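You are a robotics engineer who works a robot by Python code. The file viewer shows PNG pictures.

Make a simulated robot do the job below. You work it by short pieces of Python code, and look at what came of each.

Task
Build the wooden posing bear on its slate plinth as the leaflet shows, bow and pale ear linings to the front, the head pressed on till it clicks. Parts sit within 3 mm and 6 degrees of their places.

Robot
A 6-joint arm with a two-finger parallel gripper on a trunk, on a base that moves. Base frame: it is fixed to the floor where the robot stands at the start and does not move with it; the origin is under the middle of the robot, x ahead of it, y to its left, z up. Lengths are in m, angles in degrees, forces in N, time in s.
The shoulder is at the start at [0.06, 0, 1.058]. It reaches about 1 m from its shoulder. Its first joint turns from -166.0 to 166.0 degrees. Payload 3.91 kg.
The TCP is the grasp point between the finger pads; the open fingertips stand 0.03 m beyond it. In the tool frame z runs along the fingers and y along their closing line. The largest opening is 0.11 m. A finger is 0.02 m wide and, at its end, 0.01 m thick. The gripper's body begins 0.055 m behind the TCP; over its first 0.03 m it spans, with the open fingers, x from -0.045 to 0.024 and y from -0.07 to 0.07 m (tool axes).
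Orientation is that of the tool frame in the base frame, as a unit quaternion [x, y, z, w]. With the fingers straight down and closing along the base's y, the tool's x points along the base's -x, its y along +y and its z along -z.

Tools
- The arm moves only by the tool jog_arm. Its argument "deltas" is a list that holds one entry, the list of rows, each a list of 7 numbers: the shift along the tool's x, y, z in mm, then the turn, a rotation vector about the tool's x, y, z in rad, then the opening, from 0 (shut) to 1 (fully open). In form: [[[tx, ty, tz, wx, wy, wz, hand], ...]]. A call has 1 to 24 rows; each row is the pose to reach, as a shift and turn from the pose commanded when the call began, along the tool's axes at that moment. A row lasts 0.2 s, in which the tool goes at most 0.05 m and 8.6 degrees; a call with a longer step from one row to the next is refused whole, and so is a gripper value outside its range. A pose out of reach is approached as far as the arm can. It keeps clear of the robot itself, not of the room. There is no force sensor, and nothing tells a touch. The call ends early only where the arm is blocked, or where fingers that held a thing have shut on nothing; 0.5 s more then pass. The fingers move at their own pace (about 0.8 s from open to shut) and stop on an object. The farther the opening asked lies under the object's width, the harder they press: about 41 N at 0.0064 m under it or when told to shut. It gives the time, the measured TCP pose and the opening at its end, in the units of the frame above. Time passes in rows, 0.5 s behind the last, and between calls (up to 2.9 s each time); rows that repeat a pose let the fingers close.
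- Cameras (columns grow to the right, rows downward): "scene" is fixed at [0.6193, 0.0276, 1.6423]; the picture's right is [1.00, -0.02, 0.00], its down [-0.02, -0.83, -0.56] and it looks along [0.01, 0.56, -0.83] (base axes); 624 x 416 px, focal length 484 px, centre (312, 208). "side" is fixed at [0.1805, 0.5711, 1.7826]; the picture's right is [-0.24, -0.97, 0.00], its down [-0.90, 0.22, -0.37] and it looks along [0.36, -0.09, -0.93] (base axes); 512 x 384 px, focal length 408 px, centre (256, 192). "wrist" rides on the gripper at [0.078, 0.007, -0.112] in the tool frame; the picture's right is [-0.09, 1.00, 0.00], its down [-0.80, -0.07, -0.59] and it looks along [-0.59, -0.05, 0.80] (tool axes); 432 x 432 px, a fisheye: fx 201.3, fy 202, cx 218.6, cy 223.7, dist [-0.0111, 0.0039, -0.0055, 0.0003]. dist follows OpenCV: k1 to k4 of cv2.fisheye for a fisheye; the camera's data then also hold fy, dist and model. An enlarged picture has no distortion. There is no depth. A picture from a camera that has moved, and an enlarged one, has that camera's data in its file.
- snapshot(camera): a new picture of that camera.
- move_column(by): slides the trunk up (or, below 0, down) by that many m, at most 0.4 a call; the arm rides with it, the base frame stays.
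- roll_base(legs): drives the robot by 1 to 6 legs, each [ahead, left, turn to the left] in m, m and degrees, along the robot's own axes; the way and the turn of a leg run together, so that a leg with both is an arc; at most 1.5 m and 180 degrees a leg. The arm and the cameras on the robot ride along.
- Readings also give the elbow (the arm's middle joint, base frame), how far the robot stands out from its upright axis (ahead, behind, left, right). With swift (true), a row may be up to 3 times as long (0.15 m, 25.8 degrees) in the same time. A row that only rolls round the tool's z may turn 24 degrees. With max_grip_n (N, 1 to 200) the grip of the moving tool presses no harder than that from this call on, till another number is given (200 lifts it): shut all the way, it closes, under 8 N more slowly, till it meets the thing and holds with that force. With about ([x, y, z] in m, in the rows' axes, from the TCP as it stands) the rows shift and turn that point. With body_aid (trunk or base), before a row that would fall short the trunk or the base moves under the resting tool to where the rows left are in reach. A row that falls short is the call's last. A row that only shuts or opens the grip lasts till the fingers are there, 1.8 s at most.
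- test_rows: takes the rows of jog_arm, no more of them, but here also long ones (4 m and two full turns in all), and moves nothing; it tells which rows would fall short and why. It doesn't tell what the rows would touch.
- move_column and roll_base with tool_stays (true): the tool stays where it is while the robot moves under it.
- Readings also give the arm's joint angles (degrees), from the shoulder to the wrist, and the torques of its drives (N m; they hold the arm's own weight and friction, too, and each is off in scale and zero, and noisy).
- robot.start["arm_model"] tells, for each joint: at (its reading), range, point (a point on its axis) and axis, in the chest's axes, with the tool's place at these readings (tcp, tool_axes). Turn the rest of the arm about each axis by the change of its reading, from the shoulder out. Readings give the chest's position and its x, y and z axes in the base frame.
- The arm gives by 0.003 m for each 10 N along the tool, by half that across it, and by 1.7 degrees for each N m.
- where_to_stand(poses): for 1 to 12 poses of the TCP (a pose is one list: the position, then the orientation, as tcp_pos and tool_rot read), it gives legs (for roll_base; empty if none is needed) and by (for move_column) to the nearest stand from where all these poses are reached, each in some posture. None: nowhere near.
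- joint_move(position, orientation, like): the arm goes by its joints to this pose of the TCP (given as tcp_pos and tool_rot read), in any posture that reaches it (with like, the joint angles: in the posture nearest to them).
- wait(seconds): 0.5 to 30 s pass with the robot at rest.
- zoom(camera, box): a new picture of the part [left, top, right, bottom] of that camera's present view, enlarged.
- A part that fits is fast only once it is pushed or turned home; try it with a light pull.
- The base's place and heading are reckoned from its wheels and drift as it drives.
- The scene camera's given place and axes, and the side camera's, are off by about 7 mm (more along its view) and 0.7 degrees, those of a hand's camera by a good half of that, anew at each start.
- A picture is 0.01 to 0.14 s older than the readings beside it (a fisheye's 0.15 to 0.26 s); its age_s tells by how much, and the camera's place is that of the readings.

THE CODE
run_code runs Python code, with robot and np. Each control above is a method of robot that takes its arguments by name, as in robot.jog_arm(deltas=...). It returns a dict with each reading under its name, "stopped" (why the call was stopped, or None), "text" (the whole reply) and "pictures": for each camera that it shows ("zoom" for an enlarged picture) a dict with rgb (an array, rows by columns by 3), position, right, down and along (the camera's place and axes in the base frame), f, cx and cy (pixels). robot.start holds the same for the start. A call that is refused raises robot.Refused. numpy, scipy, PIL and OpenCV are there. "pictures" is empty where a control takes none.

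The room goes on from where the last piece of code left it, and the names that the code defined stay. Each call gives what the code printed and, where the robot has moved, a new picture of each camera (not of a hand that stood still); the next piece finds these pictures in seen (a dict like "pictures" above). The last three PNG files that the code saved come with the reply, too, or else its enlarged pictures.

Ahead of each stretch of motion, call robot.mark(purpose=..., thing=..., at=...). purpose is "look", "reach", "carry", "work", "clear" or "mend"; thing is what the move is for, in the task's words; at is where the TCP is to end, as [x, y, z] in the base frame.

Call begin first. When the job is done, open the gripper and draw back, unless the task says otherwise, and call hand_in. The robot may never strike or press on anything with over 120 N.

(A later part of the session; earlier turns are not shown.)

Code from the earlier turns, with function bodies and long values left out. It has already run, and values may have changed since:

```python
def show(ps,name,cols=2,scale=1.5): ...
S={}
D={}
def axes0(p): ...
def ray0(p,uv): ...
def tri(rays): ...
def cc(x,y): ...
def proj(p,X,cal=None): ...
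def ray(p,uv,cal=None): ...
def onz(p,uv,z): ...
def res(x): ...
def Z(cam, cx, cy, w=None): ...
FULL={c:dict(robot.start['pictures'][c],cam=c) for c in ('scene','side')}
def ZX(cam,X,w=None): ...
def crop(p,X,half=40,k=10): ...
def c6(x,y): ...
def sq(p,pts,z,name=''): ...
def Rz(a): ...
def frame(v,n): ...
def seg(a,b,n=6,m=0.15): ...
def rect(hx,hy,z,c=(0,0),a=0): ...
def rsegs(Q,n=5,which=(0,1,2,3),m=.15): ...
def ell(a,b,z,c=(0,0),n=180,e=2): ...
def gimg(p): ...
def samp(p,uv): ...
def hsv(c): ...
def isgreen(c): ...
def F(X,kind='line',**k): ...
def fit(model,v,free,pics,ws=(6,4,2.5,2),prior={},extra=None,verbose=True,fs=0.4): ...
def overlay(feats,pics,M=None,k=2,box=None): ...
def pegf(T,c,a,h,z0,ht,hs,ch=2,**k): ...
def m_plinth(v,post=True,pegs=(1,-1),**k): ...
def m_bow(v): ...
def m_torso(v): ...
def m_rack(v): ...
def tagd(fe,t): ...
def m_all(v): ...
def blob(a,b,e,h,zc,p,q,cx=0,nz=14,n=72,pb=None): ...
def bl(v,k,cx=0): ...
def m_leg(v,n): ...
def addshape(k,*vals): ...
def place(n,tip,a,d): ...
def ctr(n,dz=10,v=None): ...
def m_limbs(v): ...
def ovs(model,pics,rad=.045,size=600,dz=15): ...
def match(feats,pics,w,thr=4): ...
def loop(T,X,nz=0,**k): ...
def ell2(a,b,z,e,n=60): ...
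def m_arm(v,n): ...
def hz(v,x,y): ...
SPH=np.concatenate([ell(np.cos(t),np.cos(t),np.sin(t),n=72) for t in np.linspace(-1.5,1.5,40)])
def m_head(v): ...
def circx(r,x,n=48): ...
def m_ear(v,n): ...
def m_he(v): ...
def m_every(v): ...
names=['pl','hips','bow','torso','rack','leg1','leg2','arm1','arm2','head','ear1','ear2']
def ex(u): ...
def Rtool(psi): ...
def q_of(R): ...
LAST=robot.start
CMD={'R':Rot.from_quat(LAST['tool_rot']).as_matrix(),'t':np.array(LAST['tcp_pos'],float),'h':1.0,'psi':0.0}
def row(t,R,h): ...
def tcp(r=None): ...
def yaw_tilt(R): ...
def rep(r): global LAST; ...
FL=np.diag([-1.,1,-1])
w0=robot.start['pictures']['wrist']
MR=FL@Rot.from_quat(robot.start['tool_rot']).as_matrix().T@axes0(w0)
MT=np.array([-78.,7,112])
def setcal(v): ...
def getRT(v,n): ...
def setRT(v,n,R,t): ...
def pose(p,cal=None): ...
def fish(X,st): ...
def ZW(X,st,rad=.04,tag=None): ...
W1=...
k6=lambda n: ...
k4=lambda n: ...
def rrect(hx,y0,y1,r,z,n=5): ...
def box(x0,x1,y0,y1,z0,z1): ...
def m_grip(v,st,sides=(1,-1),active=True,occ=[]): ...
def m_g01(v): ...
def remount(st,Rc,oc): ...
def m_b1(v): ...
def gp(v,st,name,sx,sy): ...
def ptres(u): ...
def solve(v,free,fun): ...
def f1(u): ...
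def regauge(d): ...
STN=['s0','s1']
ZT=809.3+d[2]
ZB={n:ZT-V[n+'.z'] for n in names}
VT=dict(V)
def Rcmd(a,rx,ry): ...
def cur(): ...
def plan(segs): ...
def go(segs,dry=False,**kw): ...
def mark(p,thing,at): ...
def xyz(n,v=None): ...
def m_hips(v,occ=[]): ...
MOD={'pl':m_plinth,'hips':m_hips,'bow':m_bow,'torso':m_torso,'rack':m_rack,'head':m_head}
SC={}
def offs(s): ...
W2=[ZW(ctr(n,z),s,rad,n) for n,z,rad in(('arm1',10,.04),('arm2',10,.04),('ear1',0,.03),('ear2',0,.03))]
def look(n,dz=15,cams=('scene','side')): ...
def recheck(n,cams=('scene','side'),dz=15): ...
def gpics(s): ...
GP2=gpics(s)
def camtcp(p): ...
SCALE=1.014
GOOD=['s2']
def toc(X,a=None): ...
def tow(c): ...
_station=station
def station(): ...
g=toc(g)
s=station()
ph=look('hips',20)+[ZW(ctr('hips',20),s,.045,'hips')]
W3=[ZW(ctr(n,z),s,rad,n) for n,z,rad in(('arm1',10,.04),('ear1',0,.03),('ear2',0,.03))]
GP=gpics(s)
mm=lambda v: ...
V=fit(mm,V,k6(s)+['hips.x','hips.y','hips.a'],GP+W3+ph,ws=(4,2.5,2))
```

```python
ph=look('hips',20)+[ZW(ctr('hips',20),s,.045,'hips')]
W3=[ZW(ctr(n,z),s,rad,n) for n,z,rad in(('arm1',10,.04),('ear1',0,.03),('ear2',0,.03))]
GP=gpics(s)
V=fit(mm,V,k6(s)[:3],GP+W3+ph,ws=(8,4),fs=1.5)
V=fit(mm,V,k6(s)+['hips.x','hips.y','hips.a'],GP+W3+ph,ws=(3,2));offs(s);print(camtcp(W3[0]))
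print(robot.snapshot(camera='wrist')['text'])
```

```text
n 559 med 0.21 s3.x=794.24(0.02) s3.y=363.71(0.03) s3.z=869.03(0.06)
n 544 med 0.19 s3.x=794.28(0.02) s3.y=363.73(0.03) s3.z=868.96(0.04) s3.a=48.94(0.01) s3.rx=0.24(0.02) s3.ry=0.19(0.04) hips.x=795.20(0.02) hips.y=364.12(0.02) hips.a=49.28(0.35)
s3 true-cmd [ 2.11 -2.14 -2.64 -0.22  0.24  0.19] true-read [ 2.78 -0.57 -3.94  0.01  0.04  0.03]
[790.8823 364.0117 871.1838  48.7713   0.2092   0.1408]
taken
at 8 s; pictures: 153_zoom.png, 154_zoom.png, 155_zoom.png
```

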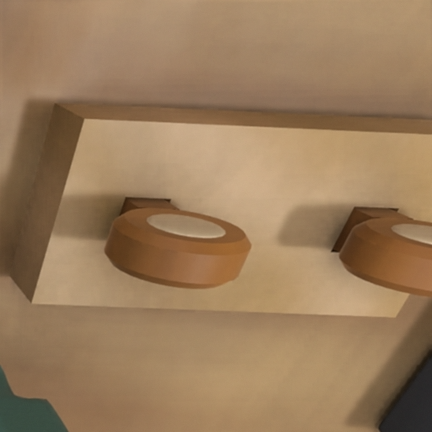

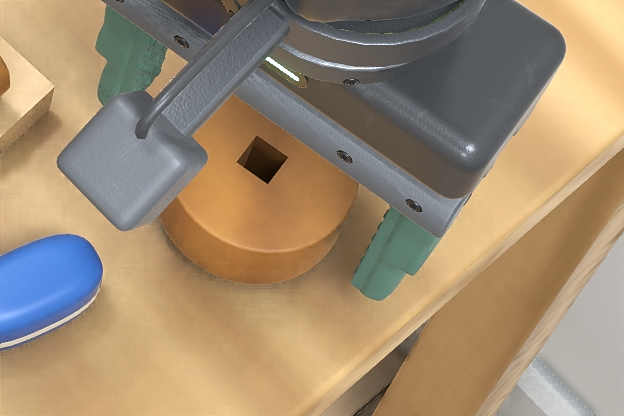

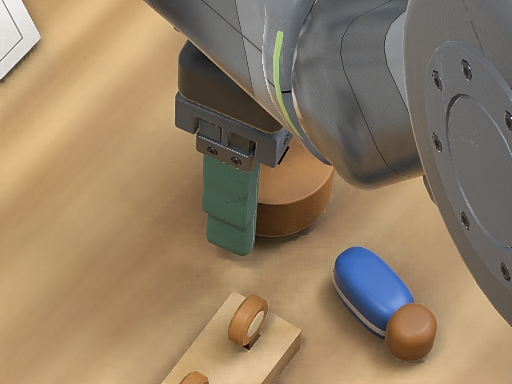

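```python
GOOD.append(s)
c=cur()
go([(0,1,dict(x=c[0]+.9,y=c[1]+.4,z=c[2]-2)),(1,2,dict(w=0))],max_grip_n=30)
PTOP=V['pl.z']+V['post.h']
g=xyz('pl');g[2]=PTOP+7+52;g=toc(g)
mark('carry','hips onto the post',g-[0,0,108])
go([(0,7,dict(z=g[2]+20)),(2,11,dict(x=g[0],y=g[1],a=V['pl.a'])),(9,13,dict(z=g[2]))])
def carry(n,s_from,s_to):
    R0,t0=getRT(V,s_from);R1,t1=getRT(V,s_to);R,t=getRT(V,n);a=V[n+'.a']+V[s_to+'.a']-V[s_from+'.a']
    setRT(V,n,R1@R0.T@R,t1+R1@R0.T@(t-t0));V[n+'.a']+=360*round((a-V[n+'.a'])/360)
sp=s;s=station();carry('hips',sp,s);V['hips.z']+=2
ph=look('hips',10)+[ZW(ctr('hips',15),s,.045,'hips')]
W3=[ZW(ctr(n,z),s,rad,n) for n,z,rad in(('bow',5,.04),('ear1',0,.03),('leg1',10,.04))]+[ZW(frame(V,'pl')([-25,0,20]),s,.06,'pl')]
GP=gpics(s)
show(overlay(m_hips(V)+m_grip(V,s)+m_plinth(V),ph+W3[-1:],None,1.4),'a.png',2,1)
```

```text
rows 2 max step 2.2 0.0
t 9.8 stopped None tcp [791.6 363.8 870.2] yaw,tilt [49.29 -0.1   0.05] err [-1.5 -2.5  0.6] w 0.0542 
  q [-11.6, 63.5, 0.0, 55.5, -0.1, 61.0, -37.7] tau [-0.45, -36.2, 0.96, -10.36, -0.81, -0.15, 0.22] chest [0.078, 0.2977, 1.0574]
rows 13 max step 45.2 2.1
t 12.8 stopped None tcp [ 618.2  536.5 1005.1] yaw,tilt [37.56  0.    0.  ] err [-1.2 -0.9  1.5] w 0.0542 
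  q [-33.4, 39.7, 0.0, 77.9, 0.0, 62.4, -4.1] tau [-0.26, -27.08, 0.69, -10.48, -0.86, -0.25, 0.2] chest [0.0766, 0.2986, 1.0588]
at 13 s; pictures: scene, wrist, side, a.png
```

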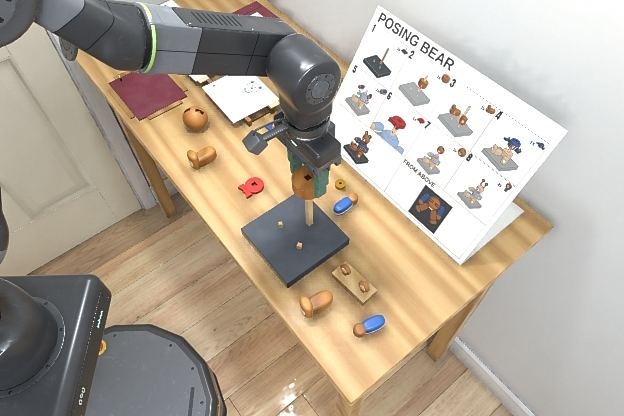

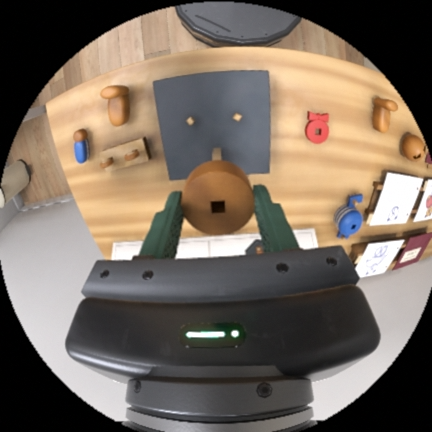

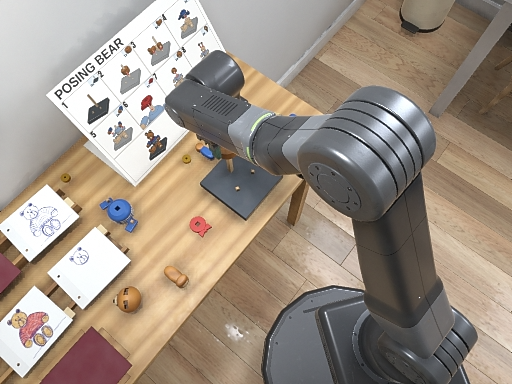

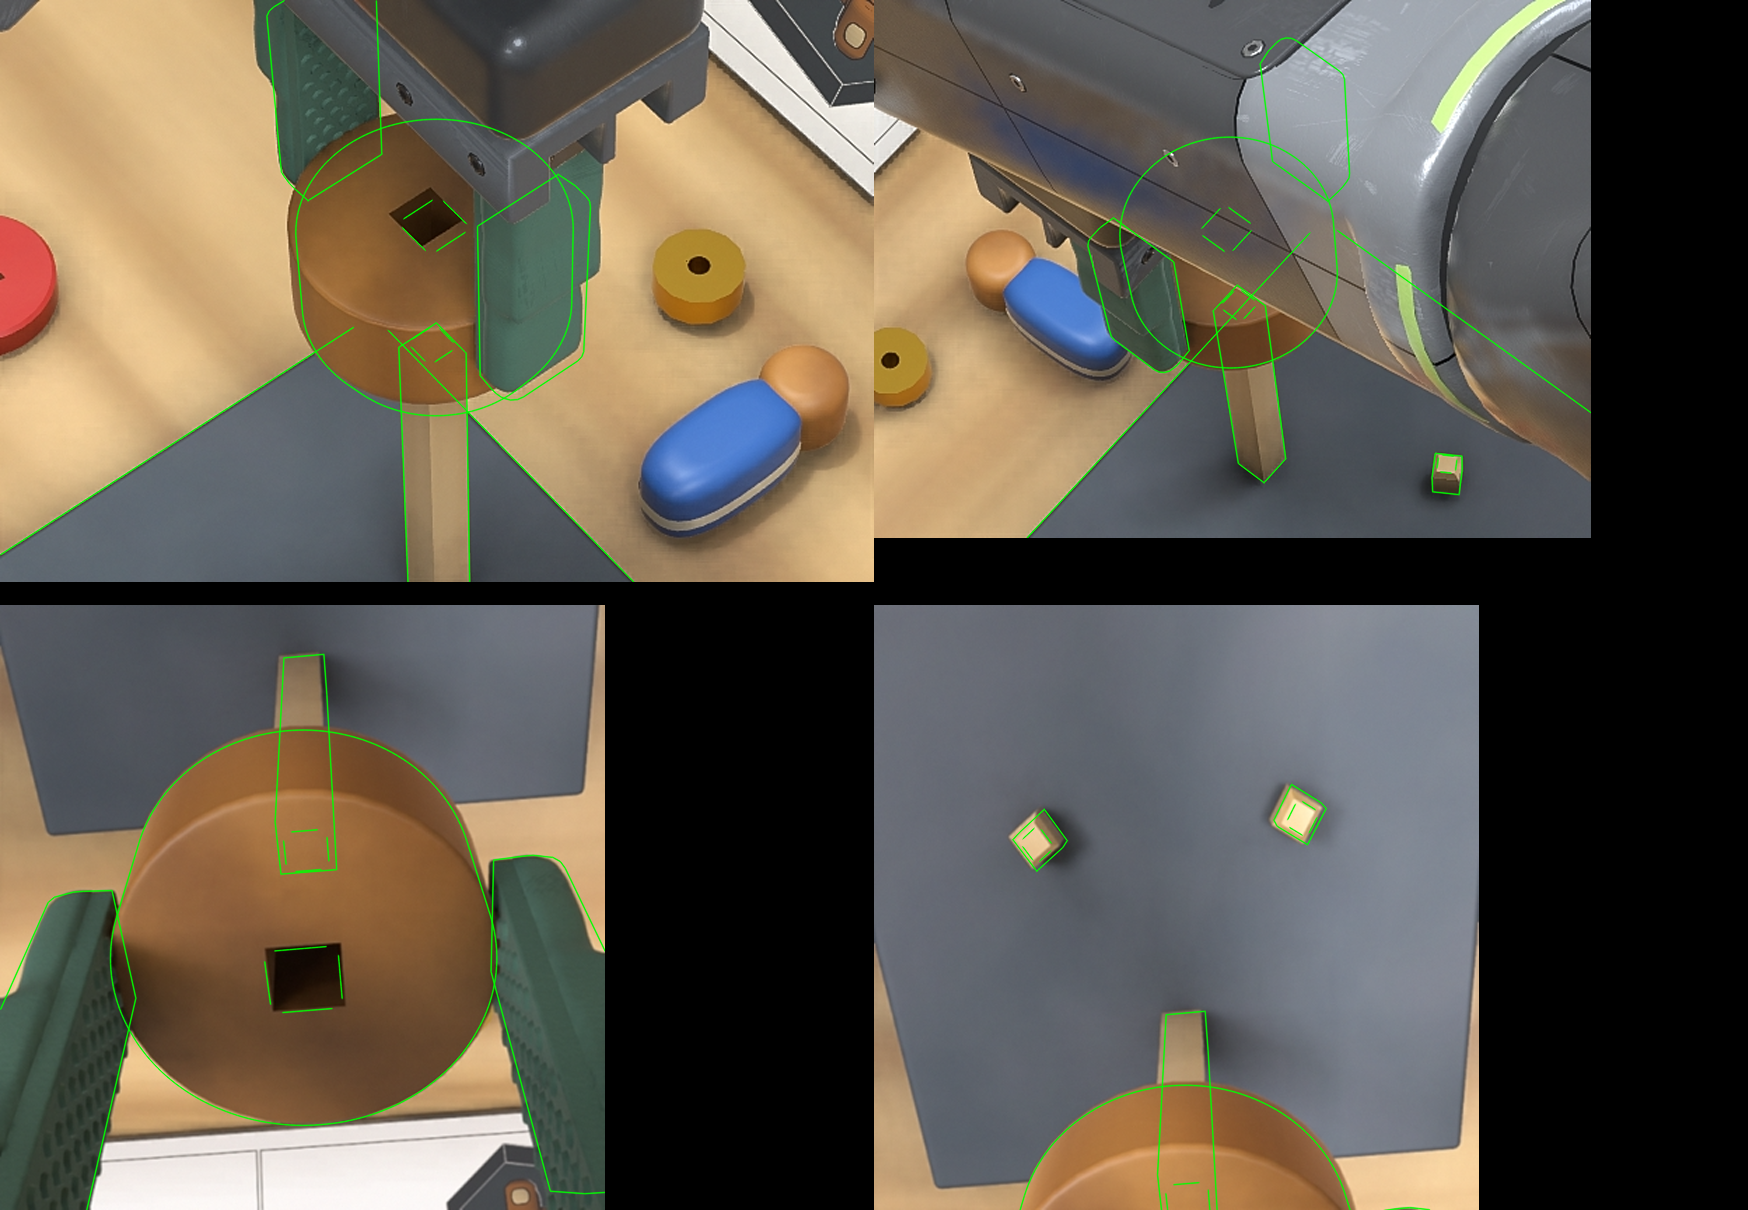

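```python
from scipy.spatial import ConvexHull
SOL=[]
def mkhull(X):
    if len(X)>300: X=X[::5]
    return ConvexHull(X).equations
def hidden(X,o,own):
    hid=np.zeros(len(X),bool);d=o-X;L=np.linalg.norm(d,axis=1)[:,None];d=d/L
    for nm,E in SOL:
        if nm==own: continue
        a=X@E[:,:3].T+E[:,3]-0.0008;b=d@E[:,:3].T
        with np.errstate(divide='ignore',invalid='ignore'): t=-a/b
        lo=np.where(b<0,t,0).max(1);hi=np.where(b>0,t,9).min(1)
        hid|=(np.maximum(lo,0)<np.minimum(hi,L[:,0]))&(lo<L[:,0]-.04)
    return hid
_match2=match
def match(feats,pics,w,thr=4):
    out=[]
    for m in _match2(feats,pics,w,thr):
        f=feats[m[1]]
        if 'own' in f:
            X=f['X'][m[2]]*(1-m[4][:,None])+f['X'][m[3]]*m[4][:,None]
            ok=~hidden(X,pose(pics[m[0]])[1],f['own'])
            if not ok.any(): continue
            m=m[:2]+tuple(a[ok] for a in m[2:7])+(m[7],)
        out.append(m)
    return out
def torso_body(v): return np.r_[ell(28.6,28.6,-2.6,n=36),ell(28.6,28.6,22,n=36),ell(26,26,31,n=36),ell(19.3,19.3,v['torso.h'],n=36)]
def own(fe,n):
    for f in fe: f.setdefault('own',n)
    return fe
def solids(s):
    SOL.clear()
    for n in names:
        for f in MOD[n](V):
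            if f['kind']!='line': SOL.append((n if n!='torso' else 'tpeg',mkhull(f['X'])))
    T=frame(V,'torso');SOL.append(('torso',mkhull(T(torso_body(V)))))
    for sg in(1,-1): SOL.append(('tpeg',mkhull(T(box(-21,9,-8,8,6,12)@Rz(-sg*12).T+[0,sg*43,0]))))
    for f in m_grip(V,s)[:-1]: SOL.append(('grip',mkhull(f['X'])))
    T=frame(V,s)
    for B in(box(-24,24,-58,58,57,72),box(-27,27,-62,62,72,110),box(-100,-66,-8,22,100,138),box(-85,-25,0,14,120,150),box(-40,40,-40,40,115,150)): SOL.append(('body',mkhull(T(B))))
    wr=T([0,0,205]);el=np.array(LAST['elbow']);B=SPH[::23]
    SOL.append(('arm',mkhull(np.r_[wr+B*.058,el+B*.07])))
def mdl(ns,s=None):
    return lambda v:sum([own(MOD[n](v),n) for n in ns],[])+(own(m_grip(v,s),'grip') if s else [])
def m_plinth2(v):
    T=frame(v,'pl');Q=rect(v['pl.hx'],v['pl.hy'],-0.5,(v['pl.c'],0))
    return m_plinth(v)
def m_torso2(v):
    fe=m_torso(v)
    for f in fe[5:]: f['own']='tpeg'
    return fe
MOD['torso']=m_torso2
def rel(n,ref,X=(0,0,0)):
    R0,t0=getRT(V,ref);R,t=getRT(V,n)
    return np.r_[R0.T@(t+R@np.array(X,float)-t0),yaw_tilt(R0.T@R@FL)].round(2)
solids(s)
refs=['bow','ear1','ear2','leg1','pl']
V=fit(mdl(refs,s),V,k6(s)[:3],W3+GP,ws=(10,5),fs=1.5)
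V=fit(mdl(refs,s),V,k6(s)+[s+'.w'],W3+GP,ws=(3,2));offs(s);print(camtcp(W3[0]))
solids(s)
V=fit(mdl(['hips']),V,k6('hips')[:3],ph,ws=(12,6,3),fs=1.5);solids(s)
V=fit(mdl(['hips']),V,k6('hips'),ph,ws=(3,2))
print('vs plinth',rel('hips','pl',(0,0,ZB['hips'])),'in hand',rel('hips',s,(0,0,ZB['hips'])))
show(overlay(m_hips(V),ph,fit.M,box=(ctr('hips',15),.045,600)),'a.png',3,1)
```

```text
n 670 med 0.6 s4.x=619.59(0.05) s4.y=539.09(0.04) s4.z=1002.31(0.09)
n 654 med 0.14 s4.x=619.19(0.03) s4.y=538.79(0.03) s4.z=1002.08(0.03) s4.a=37.52(0.01) s4.rx=0.02(0.01) s4.ry=-0.06(0.01) s4.w=53.26(0.06)
s4 true-cmd [-0.24  1.38 -1.47  0.27  0.02 -0.06] true-read [ 0.99  2.29 -3.02 -0.04  0.02 -0.06]
[ 616.8816  536.0564 1003.2991   37.3966    0.0206    0.0724]
n 170 med 0.29 hips.x=619.37(0.06) hips.y=538.70(0.06) hips.z=952.96(0.13)
n 160 med 0.26 hips.x=619.31(0.05) hips.y=538.79(0.05) hips.z=952.97(0.05) hips.a=37.50(0.35) hips.rx=-0.00(0.11) hips.ry=-0.27(0.09)
vs plinth [  0.23   0.99 111.89   0.25  -0.    -0.27] in hand [  0.05  -0.1  -51.    -0.02  -0.03  -0.22]
at 13 s; pictures: a.png
```

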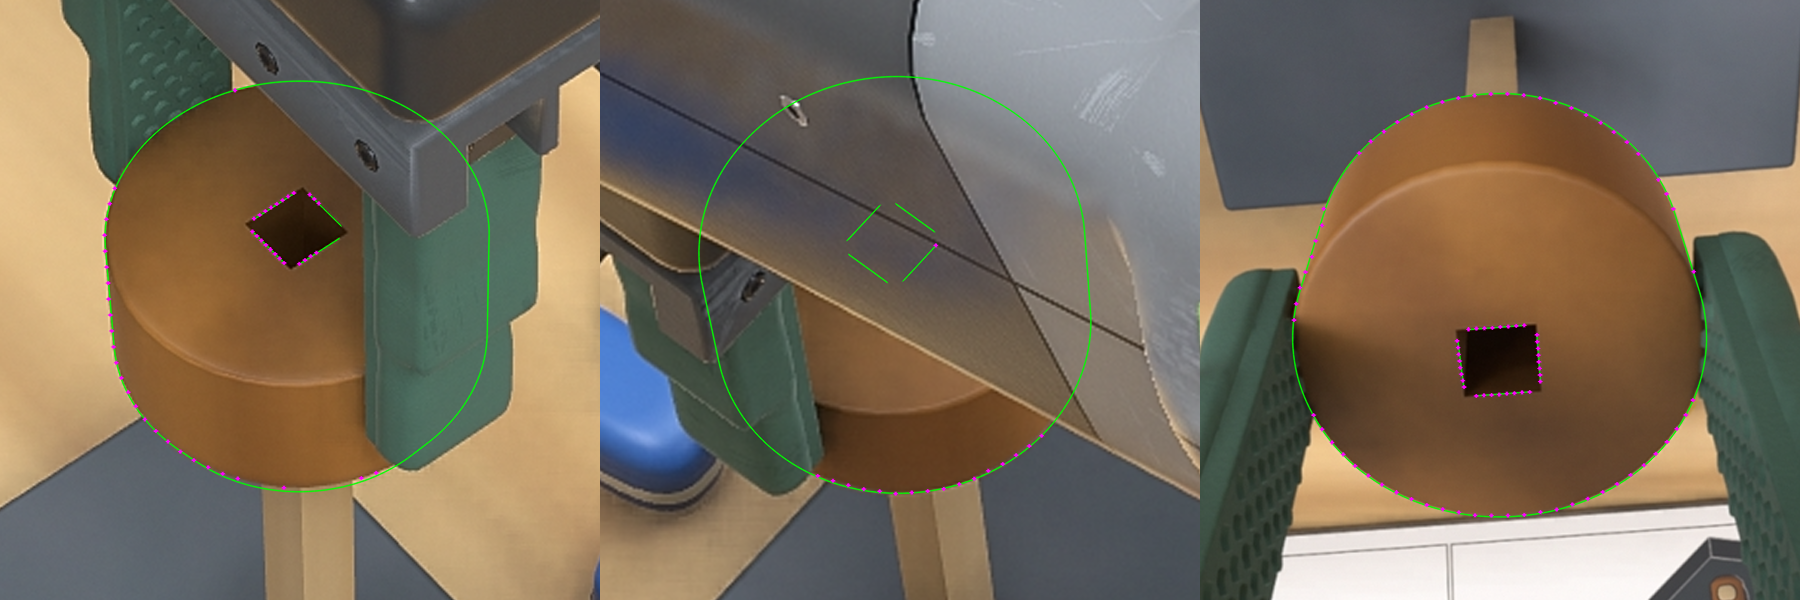

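```python
GOOD.append(s)
def dpl(dx,dy,dz=0,a=None): return Rz(V['pl.a'] if a is None else a)@np.array([dx,dy,dz])/SCALE
REFZ={'pl':None,'hips':(20,.04),'bow':(5,.035),'torso':(20,.055),'leg1':(15,.045),'leg2':(15,.045),'arm1':(10,.04),'arm2':(10,.04),'ear1':(0,.02),'ear2':(0,.02),'head':(22,.04),'rack':(0,.05)}
def refpics(s,refs):
    out=[]
    for n in refs:
        X,rad=(frame(V,'pl')([-30,0,15]),.055) if n=='pl' else (ctr(n,REFZ[n][0]),REFZ[n][1])
        uv,d=fish(X,s)
        if np.linalg.norm(uv[0]-[218.6,223.7])>185: continue
        if hidden(X[None],pose({'cam':'wrist','st':s})[1],n)[0] and n!='pl' and uv[0,1]>250: continue
        out.append(ZW(X,s,rad,n))
    return out
def locate(refs,held=None,first=(8,4)):
    sp=STN[-1];s=station()
    if held: carry(held,sp,s)
    solids(s);W=refpics(s,refs);GP=gpics(s)
    V.update(fit(mdl(refs,s),V,k6(s)[:3],W+GP,ws=first,fs=1.5,verbose=False))
    V.update(fit(mdl(refs,s),V,k6(s)+[s+'.w'],W+GP,ws=(3,2)));setcal(V);offs(s)
    locate.pics=W+GP
    return s
def measure(n,s,dz,rad,free=6,first=(10,5,3),X=None,name='a.png',prior=None):
    c=ctr(n,dz) if X is None else frame(V,n)(X)
    ph=[ZX('scene',c),ZX('side',c),ZW(c,s,rad,n)];solids(s)
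    V.update(fit(mdl([n]),V,k6(n)[:3],ph,ws=first,fs=1.5,verbose=False));solids(s)
    V.update(fit(mdl([n]),V,k6(n)[:free],ph,ws=(4,2.5,2),prior=prior or {}));setcal(V)
    if name: show(overlay(MOD[n](V),ph,fit.M,box=(c,rad,600)),name,3,1)
    measure.pics=ph
def inhand(n,s,H):
    R,t=getRT(V,s);a=V[n+'.a'];setRT(V,n,R@H[0],t+R@H[1]);V[n+'.a']+=360*round((a-V[n+'.a'])/360)
def grab(n,s):
    R0,t0=getRT(V,s);R,t=getRT(V,n);return R0.T@R,R0.T@(t-t0)
H=grab('hips',s)
c=cur();d=dpl(-.23,-.99,-19)
go([(0,2,dict(x=c[0]+d[0],y=c[1]+d[1],a=c[3]-.2)),(0,6,dict(z=c[2]+d[2]))])
s=locate(refs,'hips');inhand('hips',s,H);measure('hips',s,15,.045)
print('vs plinth',rel('hips','pl',(0,0,ZB['hips'])),'in hand',rel('hips',s,(0,0,ZB['hips'])))
```

```text
rows 6 max step 4.7 0.1
t 14.2 stopped None tcp [617.9 535.1 986.4] yaw,tilt [37.09 -0.18  0.18] err [-1.9 -1.4  1.6] w 0.0542 
  q [-33.2, 41.2, 0.0, 78.8, -0.1, 60.1, -3.7] tau [-0.27, -27.43, 0.74, -10.32, -0.79, -0.11, 0.17] chest [0.0767, 0.2987, 1.0588]
n 796 med 0.17 s5.x=619.53(0.03) s5.y=537.34(0.03) s5.z=983.76(0.03) s5.a=37.05(0.01) s5.rx=0.03(0.01) s5.ry=0.00(0.01) s5.w=53.46(0.07)
s5 true-cmd [-0.32  0.85 -1.06  0.    0.03  0.  ] true-read [ 1.63  2.24 -2.64 -0.04  0.21 -0.18]
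n 157 med 0.21 hips.x=619.61(0.05) hips.y=537.40(0.05) hips.z=934.53(0.04) hips.a=37.13(0.37) hips.rx=0.15(0.12) hips.ry=-0.15(0.08)
vs plinth [-0.38 -0.3  93.45 -0.12  0.15 -0.15] in hand [  0.11  -0.02 -51.12   0.08   0.12  -0.15]
at 14 s; pictures: scene, wrist, side, a.png
```

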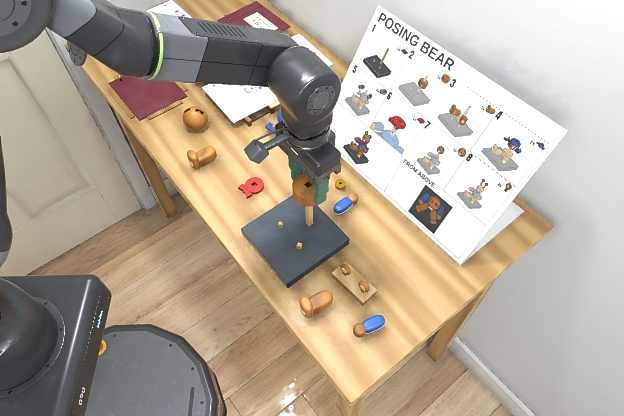

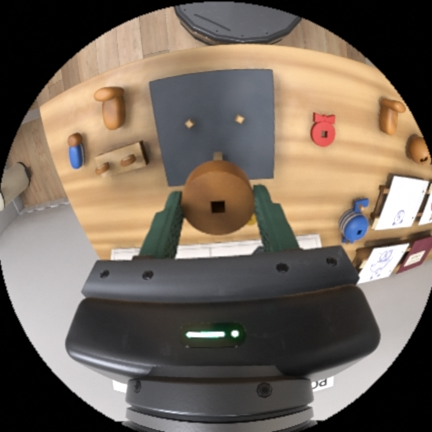

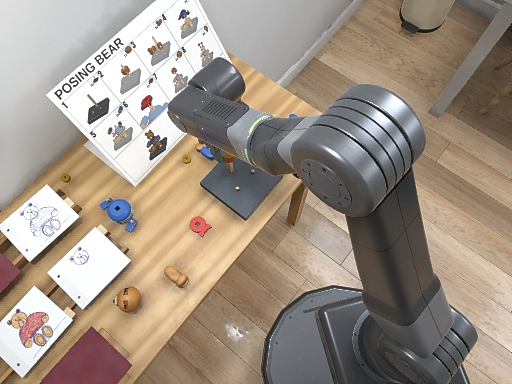

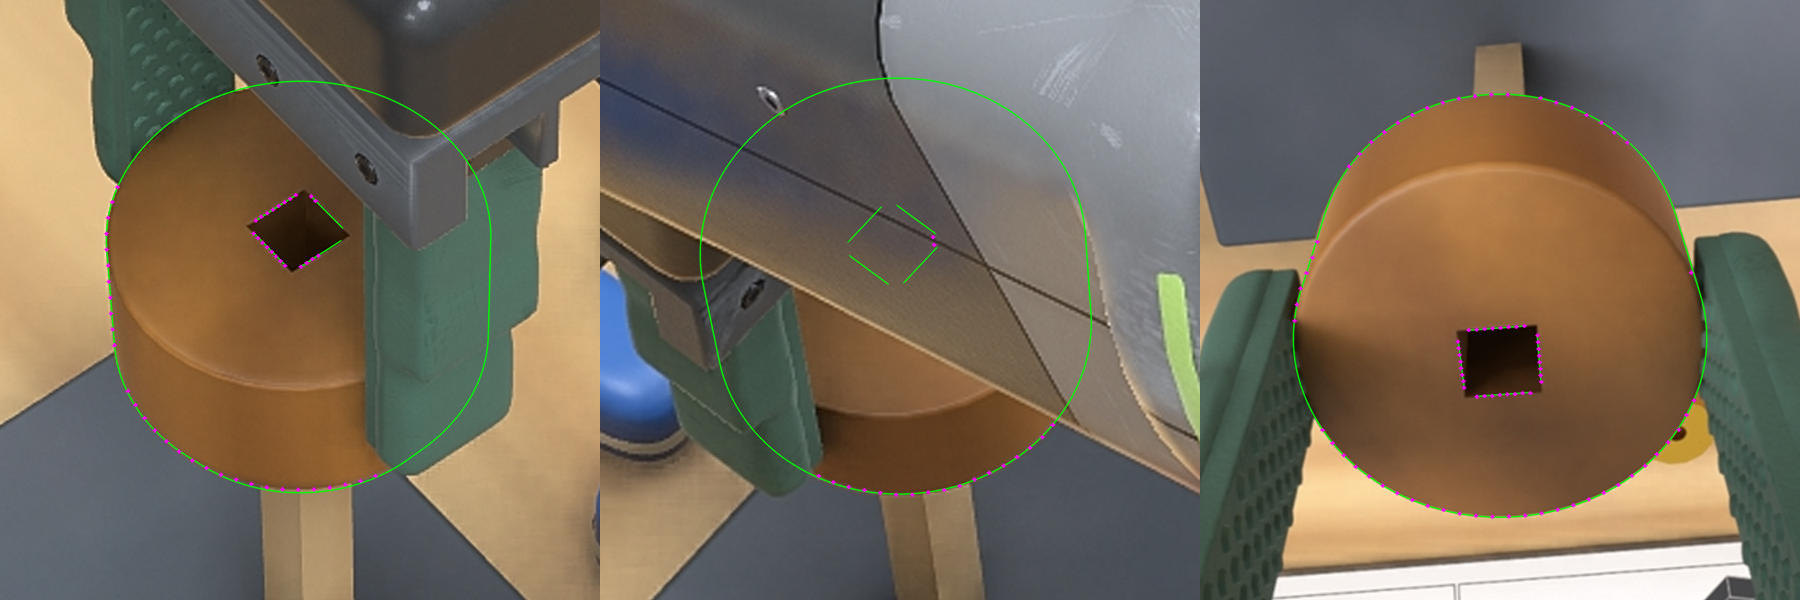

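```python
GOOD.append(s)
c=cur();d=dpl(.35,.25,-93.8)
go([(0,3,dict(x=c[0]+d[0],y=c[1]+d[1],a=c[3]+.1)),(0,10,dict(z=c[2]+d[2]))])
refs=['bow','ear1','ear2','leg1','arm1','leg2']
s=locate(refs,'hips');inhand('hips',s,H);measure('hips',s,15,.045)
def chkpl(s=None,update=False):
    ps=look('pl',0)+[ZX(c,frame(V,'pl')([-50,0,0])) for c in('scene','side')]
    u=fit(mdl(['pl']),V,['pl.x','pl.y','pl.a'],ps,ws=(6,3,2),verbose=False)
    print('plinth moved',np.round([u[k]-V[k] for k in k4('pl')],2),'n',sum(len(m[2]) for m in fit.M))
    if update: V.update(u)
    setcal(V)
chkpl()
print('vs plinth',rel('hips','pl',(0,0,ZB['hips'])),'in hand',rel('hips',s,(0,0,ZB['hips'])))
```

```text
rows 10 max step 14.3 0.1
t 16.4 stopped None tcp [618.4 535.5 894.9] yaw,tilt [37.09 -0.11  0.04] err [-1.6 -1.4  2.6] w 0.0542 
  q [-33.2, 49.5, 0.0, 81.8, -0.1, 48.6, -3.7] tau [0.21, -26.73, 1.0, -7.11, -0.64, 0.12, 0.23] chest [0.0768, 0.2988, 1.0589]
n 1152 med 0.19 s6.x=619.60(0.03) s6.y=537.44(0.02) s6.z=891.84(0.02) s6.a=37.03(0.01) s6.rx=-0.02(0.01) s6.ry=-0.00(0.02) s6.w=53.23(0.10)
s6 true-cmd [-0.37  0.54 -0.48 -0.12 -0.02 -0.  ] true-read [ 1.2   1.94 -3.06 -0.06  0.09 -0.04]
n 66 med 0.42 hips.x=620.59(0.09) hips.y=537.26(0.13) hips.z=842.03(0.08) hips.a=35.22(1.34) hips.rx=-1.18(0.26) hips.ry=-1.68(0.22)
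plinth moved [ 0.01 -0.03  0.   -0.02] n 329
vs plinth [ 0.36 -1.05  0.94 -2.03 -1.18 -1.68] in hand [  0.74  -0.76 -51.71  -1.81  -1.16  -1.67]
at 16 s; pictures: scene, wrist, side, a.png
```

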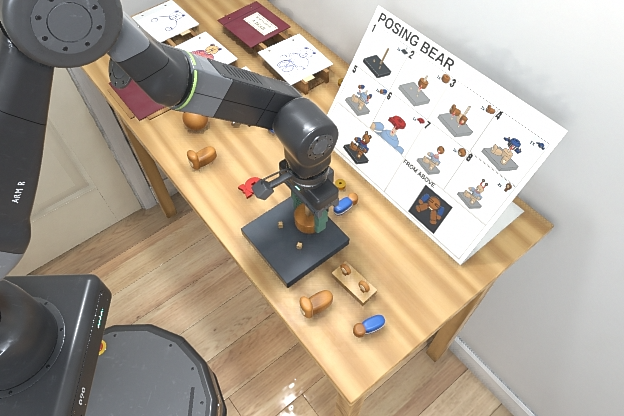

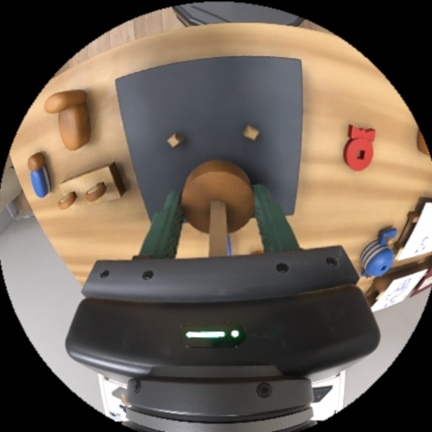

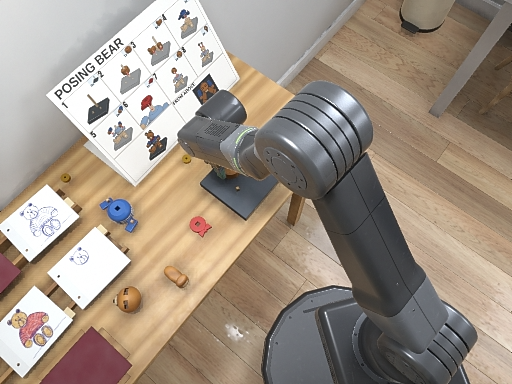

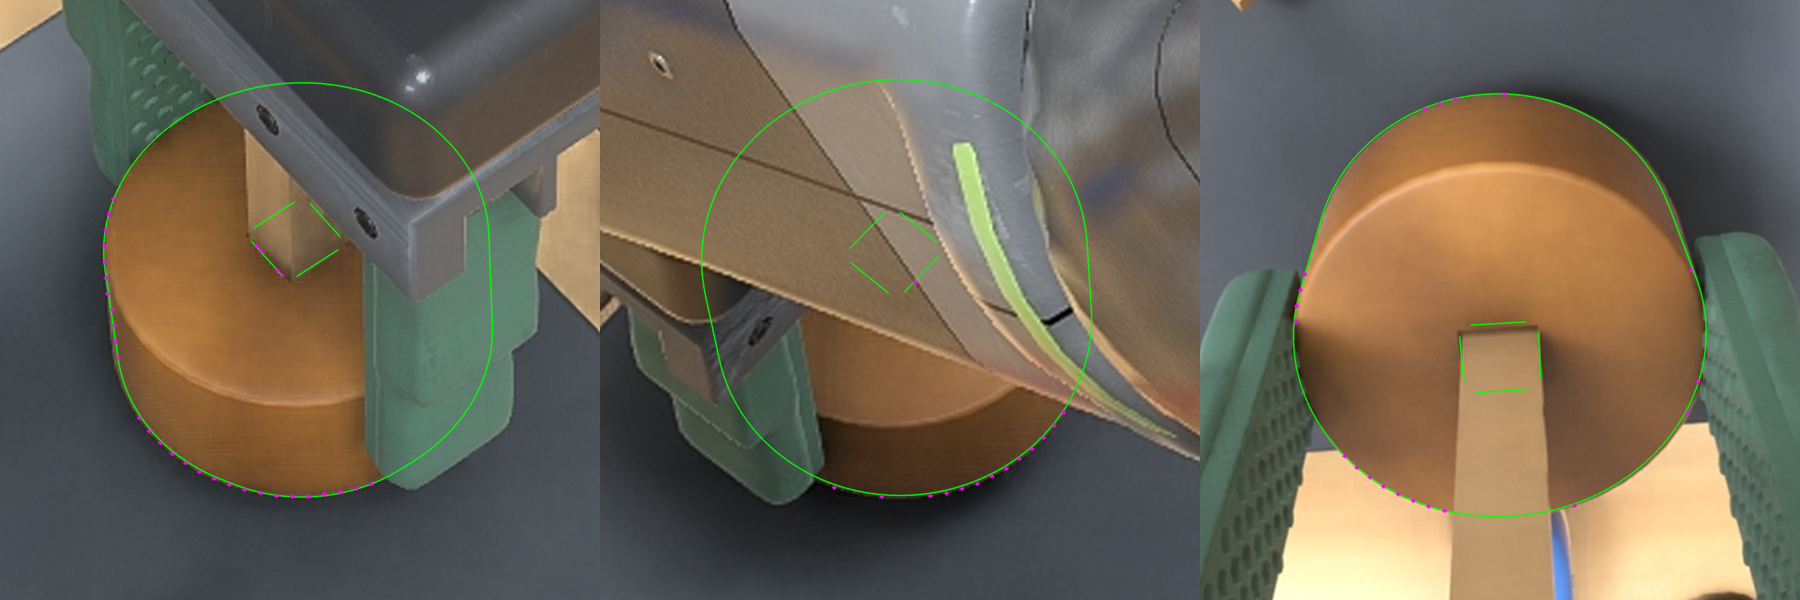

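```python
def seat(n,ref,X,da=0,hole=(0,0)):
    R,t=getRT(V,ref);R2=R@Rz(da);setRT(V,n,R2,t+R@np.array(X,float)-R2@np.array([hole[0],hole[1],ZB[n]]))
seat('hips','pl',(0,0,0))
def gridbox(x0,x1,y0,y1,z0,z1,h=4):
    return np.stack(np.meshgrid(*[np.linspace(a,b,int(abs(b-a)/h)+2) for a,b in((x0,x1),(y0,y1),(z0,z1))]),-1).reshape(-1,3)
FING=np.r_[gridbox(-10.5,10.5,1.6,12.3,-30,-9),gridbox(-11.5,11.5,1.6,18.5,-9,40,5),gridbox(-14,14,1.6,19,40,58,7)]
BODY=np.r_[gridbox(-27,45,-70,70,57,120,12),gridbox(-100,-60,-10,25,98,140,12)]
spool=tri([ray(S['armL'],cc(472,180)),ray(D['armL'],cc(1198,345))])[0]*1000
lb=tri([ray(S['torso'],cc(735,1077)),ray(D['torso'],cc(1459,676))])[0]*1000;lt=tri([ray(FULL['scene'],(379,5)),ray(FULL['side'],(47,94))])[0]*1000
lr=onz(FULL['scene'],(461,265),ZT/1000)*1000;pp=tri([ray(S['torso'],cc(387,750)),ray(D['torso'],cc(1098,1038))])[0]*1000
print(spool,lb,lt,lr,pp)
FIX=[('spool',mkhull((np.r_[ell(12,12,0,n=12),ell(12,12,-15,n=12)]+spool)/1000)),
     ('leaflet',mkhull(np.array([lb,lr,lt,lt+lr-lb,lb+[150,110,0],lr+[150,110,0]])/1000)),
     ('paper',mkhull((box(-127,1,-14,150,-20,1)@Rz(36).T+pp)/1000)),('table',mkhull(box(0,1200,200,1200,ZT-20,ZT)/1000))]
def clear(segs,held=None,skip=(),wheld=None):
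    Q=np.r_[[np.r_[cur(),CMD['h']*110]],plan(segs)]
    so=list(FIX)+[('plinth',mkhull(frame(V,'pl')(box(-112,39.5,-76,76,-24,0)))),('rack',mkhull(frame(V,'rack')(box(-18.3,18.3,-40.6,40.6,-16,0))))]
    for n in names:
        for f in MOD[n](V):
            if f['kind']!='line': so.append((n,mkhull(f['X'])))
    T=frame(V,'torso');so.append(('torso',mkhull(T(torso_body(V)))))
    shel=[T(box(-21,9,-8,8,5,12.4)@Rz(-sg*12).T+[0,sg*43,0]) for sg in(1,-1)]
    so+=[('torso',mkhull(x)) for x in shel]
    if held:
        R0,t0=getRT(V,STN[-1]);X=np.concatenate([f['X'][::max(1,len(f['X'])//300)] for f in MOD[held](V)]+([T(torso_body(V))]+shel if held=='torso' else []))*1000;HX=(X-t0)@R0
    out={}
    for u in np.arange(0,len(Q)-.99,.25):
        q=np.array([np.interp(u,np.arange(len(Q)),Q[:,j]) for j in range(7)]);t=tow(q[:3]);R=Rz(q[3]);w=max(q[6],wheld or 0)/2
        sets={'hand':np.r_[FING+[0,w,0],(FING+[0,w,0])*[1,-1,1],BODY]}
        if held: sets['held']=HX
        for k,X in sets.items():
            X=(X@R.T+t)/1000
            for n,E in so:
                if n==held or n in skip: continue
                if (X.mean(0)@E[:,:3].T+E[:,3]).max()>.17: continue
                dd=(X@E[:,:3].T+E[:,3]).max(1).min()*1000
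                if dd<out.get((k,n),(15,))[0]: out[k,n]=(round(float(dd),1),float(u))
    print('clearances',out)
def at(n,X,z): 
    g=frame(V,n)(X)*1000;g[2]=z;return toc(g)
g=at('leg1',(0,0,0),ZT+36);c=cur()
segs=[(0,1,dict(w=70)),(1,6,dict(z=c[2]+100)),(5,11,dict(x=g[0],y=g[1],a=V['leg1.a'])),(7,10,dict(w=42)),(8,15,dict(z=g[2]))]
clear(segs,wheld=54)
```

```text
[686.697  642.052  828.1905] [642.8036 784.0016 820.7686] [ 763.6812  874.6681 1086.5312] [906.4035 451.192  814.9174] [554.115  889.8051 834.7982]
clearances {('hand', 'pl'): (4.5, 1.0), ('hand', 'hips'): (0.3, 0.75), ('hand', 'leg1'): (14.5, 15.0), ('hand', 'plinth'): (13.5, 14.0), ('hand', 'table'): (6.0, 15.0)}
at 16 s; pictures: none, as the robot has not moved
```

```python
GOOD.append(s)
mark('clear','hips of the bear',c)
go([(0,1,dict(w=70))])
mark('reach','first leg',g)
go([(0,5,dict(z=c[2]+100)),(4,10,dict(x=g[0],y=g[1],a=V['leg1.a'])),(6,9,dict(w=42)),(7,14,dict(z=g[2]))])
s=locate(['leg1','arm1','ear1','ear2','pl'])
print('leg in hand',rel('leg1',s,(0,0,ZB['leg1'])))
ph=look('hips',15);u=fit(mdl(['hips']),V,k6('hips')[:3],ph,ws=(5,3,2));print('hips vs seat',xyz('hips',u)-xyz('hips'));setcal(V);chkpl()
measure('leg1',s,15,.045,4);print('leg in hand',rel('leg1',s,(0,0,ZB['leg1'])))
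show(overlay(m_hips(V),ph,None,box=(ctr('hips',15),.045,600)),'b.png',3,1)
```

```text
rows 1 max step 0.0 0.0
t 17.2 stopped None tcp [618.2 535.9 893. ] yaw,tilt [37.09 -0.18  0.18] err [-1.8 -1.   0.7] w 0.0699 
  q [-33.2, 49.6, 0.0, 81.8, -0.1, 48.6, -3.7] tau [-0.25, -28.95, 0.74, -8.16, -0.66, -0.13, 0.19] chest [0.0767, 0.2987, 1.0588]
rows 14 max step 40.2 1.8
t 20.4 stopped None tcp [633.2 376.9 856.3] yaw,tilt [29.91  0.17  0.19] err [-0.3 -2.1  1.8] w 0.0421 
  q [-16.5, 50.9, 0.0, 88.7, 0.0, 40.4, -13.4] tau [-0.77, -28.67, 0.83, -6.9, -0.66, -0.24, 0.28] chest [0.077, 0.2981, 1.0588]
n 600 med 0.19 s7.x=632.90(0.04) s7.y=376.39(0.03) s7.z=852.47(0.07) s7.a=29.99(0.02) s7.rx=0.03(0.03) s7.ry=-0.23(0.08) s7.w=42.74(0.07)
s7 true-cmd [-0.59 -2.57 -2.05  0.04  0.03 -0.23] true-read [-0.3  -0.51 -3.83  0.09 -0.14 -0.42]
leg in hand [  0.96   0.48 -37.55  -0.04  -0.03   0.23]
n 53 med 0.18 hips.x=619.53(0.40) hips.y=537.38(0.05) hips.z=841.70(0.83)
hips vs seat [-0.2078 -0.4959  0.6148]
plinth moved [ 0.04 -0.04  0.   -0.03] n 358
n 189 med 0.39 leg1.x=633.77(0.03) leg1.y=377.46(0.02) leg1.z=816.64(0.06) leg1.a=29.84(0.05)
leg in hand [  1.15   0.48 -37.7   -0.16  -0.03   0.23]
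at 20 s; pictures: scene, wrist, side, a.png, b.png
```

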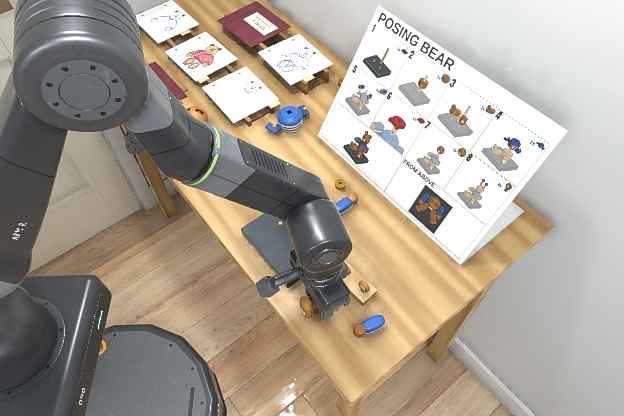

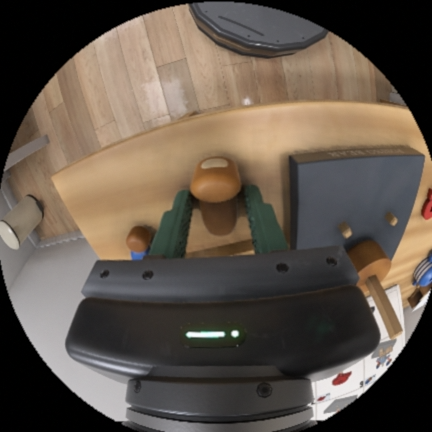

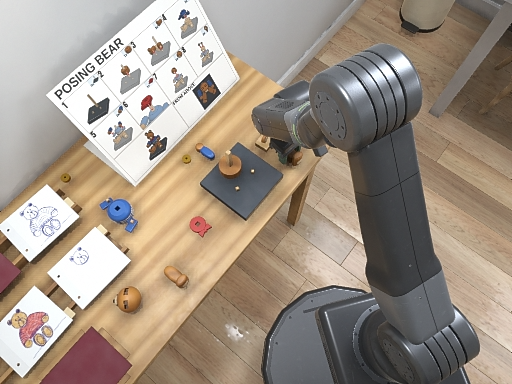

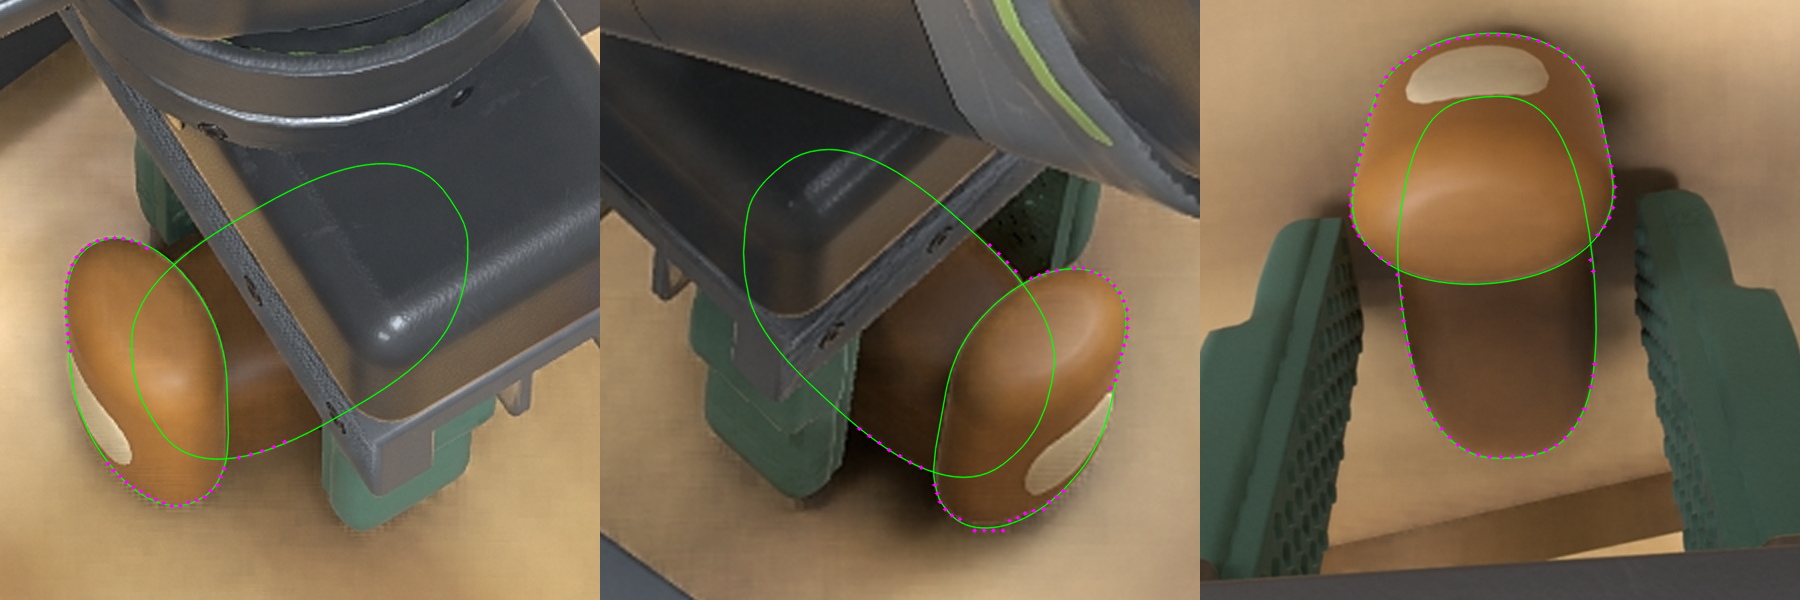

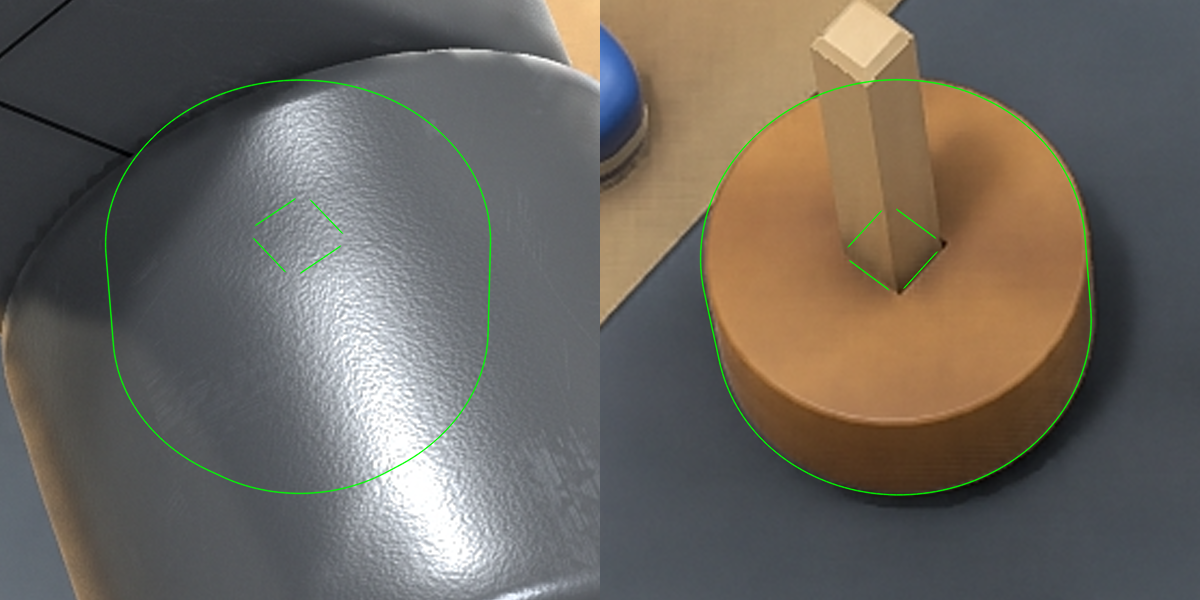

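```python
GOOD.append(s)
for k in k4('leg1'): V[k]=VT[k]
H=grab('leg1',s);H[1][1]=0
def target(n,ref,X,da,H,hole=(0,0)):
    R,t=getRT(V,ref);R2=Rz(V[ref+'.a']+da);t2=t+R@np.array(X,float)-R2@np.array([hole[0],hole[1],ZB[n]])
    Rg=R2@H[0].T;return np.r_[toc(t2-Rg@H[1]),yaw_tilt(Rg@FL)]
PEG={sg:np.array([V['peg.x'],sg*V['peg.y'],0]) for sg in(1,-1)}
g=target('leg1','pl',PEG[-1]+[0,0,V['peg.h']+6],32,H);print(g)
segs=[(0,4,dict(z=g[2]+14)),(2,9,dict(x=g[0],y=g[1],a=g[3])),(7,11,dict(z=g[2]))]
clear(segs,'leg1',wheld=26)
go([(0,1,dict(w=0))],max_grip_n=25)
mark('carry','first leg onto its peg',g-[0,0,18,0,0,0])
try: go(segs)
except robot.Refused as e: print(e)
```

```text
[599.8887 483.9613 896.214   69.2929   0.0269  -0.2327]
clearances {('hand', 'table'): (7.5, 0.0), ('held', 'table'): (1.8, 0.0), ('held', 'hips'): (1.7, 11.0), ('hand', 'pl'): (11.3, 11.0), ('held', 'pl'): (12.7, 11.0)}
rows 1 max step 0.0 0.0
t 21.8 stopped None tcp [631.8 376.9 855.8] yaw,tilt [30.02  0.09  0.33] err [-1.7 -2.1  1.3] w 0.0267 
  q [-16.6, 50.9, 0.0, 88.7, 0.0, 40.6, -13.3] tau [-0.04, -28.25, 1.01, -6.84, -0.59, -0.14, 0.16] chest [0.077, 0.2981, 1.0588]
rows 11 max step 24.5 8.8
row 6 steps farther than a row can; nothing moved
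at 22 s; pictures: scene, wrist, side
```

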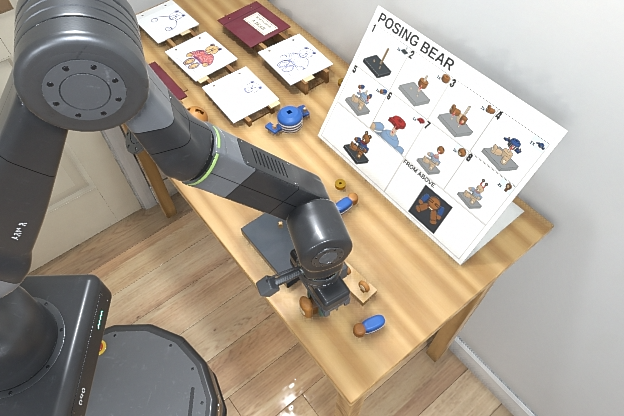

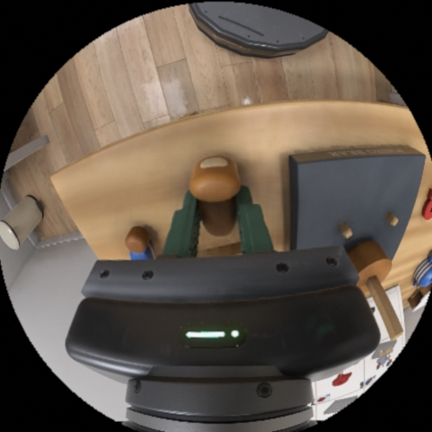

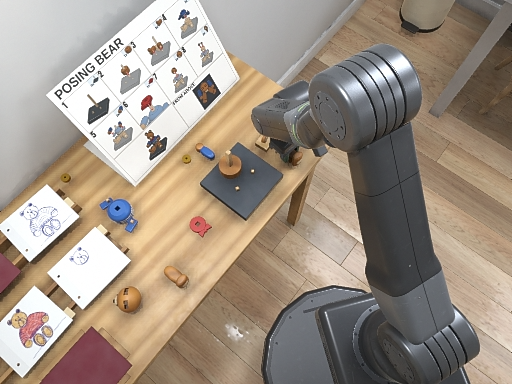

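```python
s=locate(['arm1','pl','hips']);measure('leg1',s,15,.045,6,name=None);print('leg in hand',rel('leg1',s,(0,0,ZB['leg1'])))
H=grab('leg1',s)
g=target('leg1','pl',PEG[-1]*1.025+[0,0,V['peg.h']+6],32,H);print(g)
segs=[(0,4,dict(z=g[2]+14)),(2,10,dict(x=g[0],y=g[1],a=g[3])),(8,12,dict(z=g[2]))]
clear(segs,'leg1',wheld=26)
go(segs)
refs=['bow','pl','leg2','arm1','ear1','ear2']
s=locate(refs,'leg1');inhand('leg1',s,H);measure('leg1',s,15,.045)
def relpeg(n,sg):
    x=rel(n,'pl',(0,0,ZB[n]));x[:3]-=PEG[sg];x[3]+=sg*32;print('vs peg',x,'in hand',rel(n,STN[-1],(0,0,ZB[n])));return x
e=relpeg('leg1',-1)
```

```text
n 254 med 0.14 s8.x=634.37(0.17) s8.y=378.29(0.21) s8.z=850.03(0.30) s8.a=30.46(0.06) s8.rx=0.43(0.08) s8.ry=0.27(0.09) s8.w=30.96(1.03)
s8 true-cmd [ 0.89 -0.67 -4.49  0.5   0.43  0.27] true-read [ 2.57  1.39 -5.77  0.44  0.34 -0.06]
Traceback (most recent call last):
  File "code33", line 2, in <module>
    s=locate(['arm1','pl','hips']);measure('leg1',s,15,.045,6,name=None);print('leg in hand',rel('leg1',s,(0,0,ZB['leg1'])))
                                   ~~~~~~~^^^^^^^^^^^^^^^^^^^^^^^^^^^^^^
  File "code28", line 26, in measure
    V.update(fit(mdl([n]),V,k6(n)[:free],ph,ws=(4,2.5,2),prior=prior or {}));setcal(V)
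             ~~~^^^^^^^^^^^^^^^^^^^^^^^^^^^^^^^^^^^^^^^^^^^^^^^^^^^^^^^^^^^
  File "code9", line 106, in fit
    x0=np.array([v[k] for k in free],float)
                 ~^^^
KeyError: 'leg1.rx'
at 22 s; pictures: 219_zoom.png, 220_zoom.png, 221_zoom.png
```

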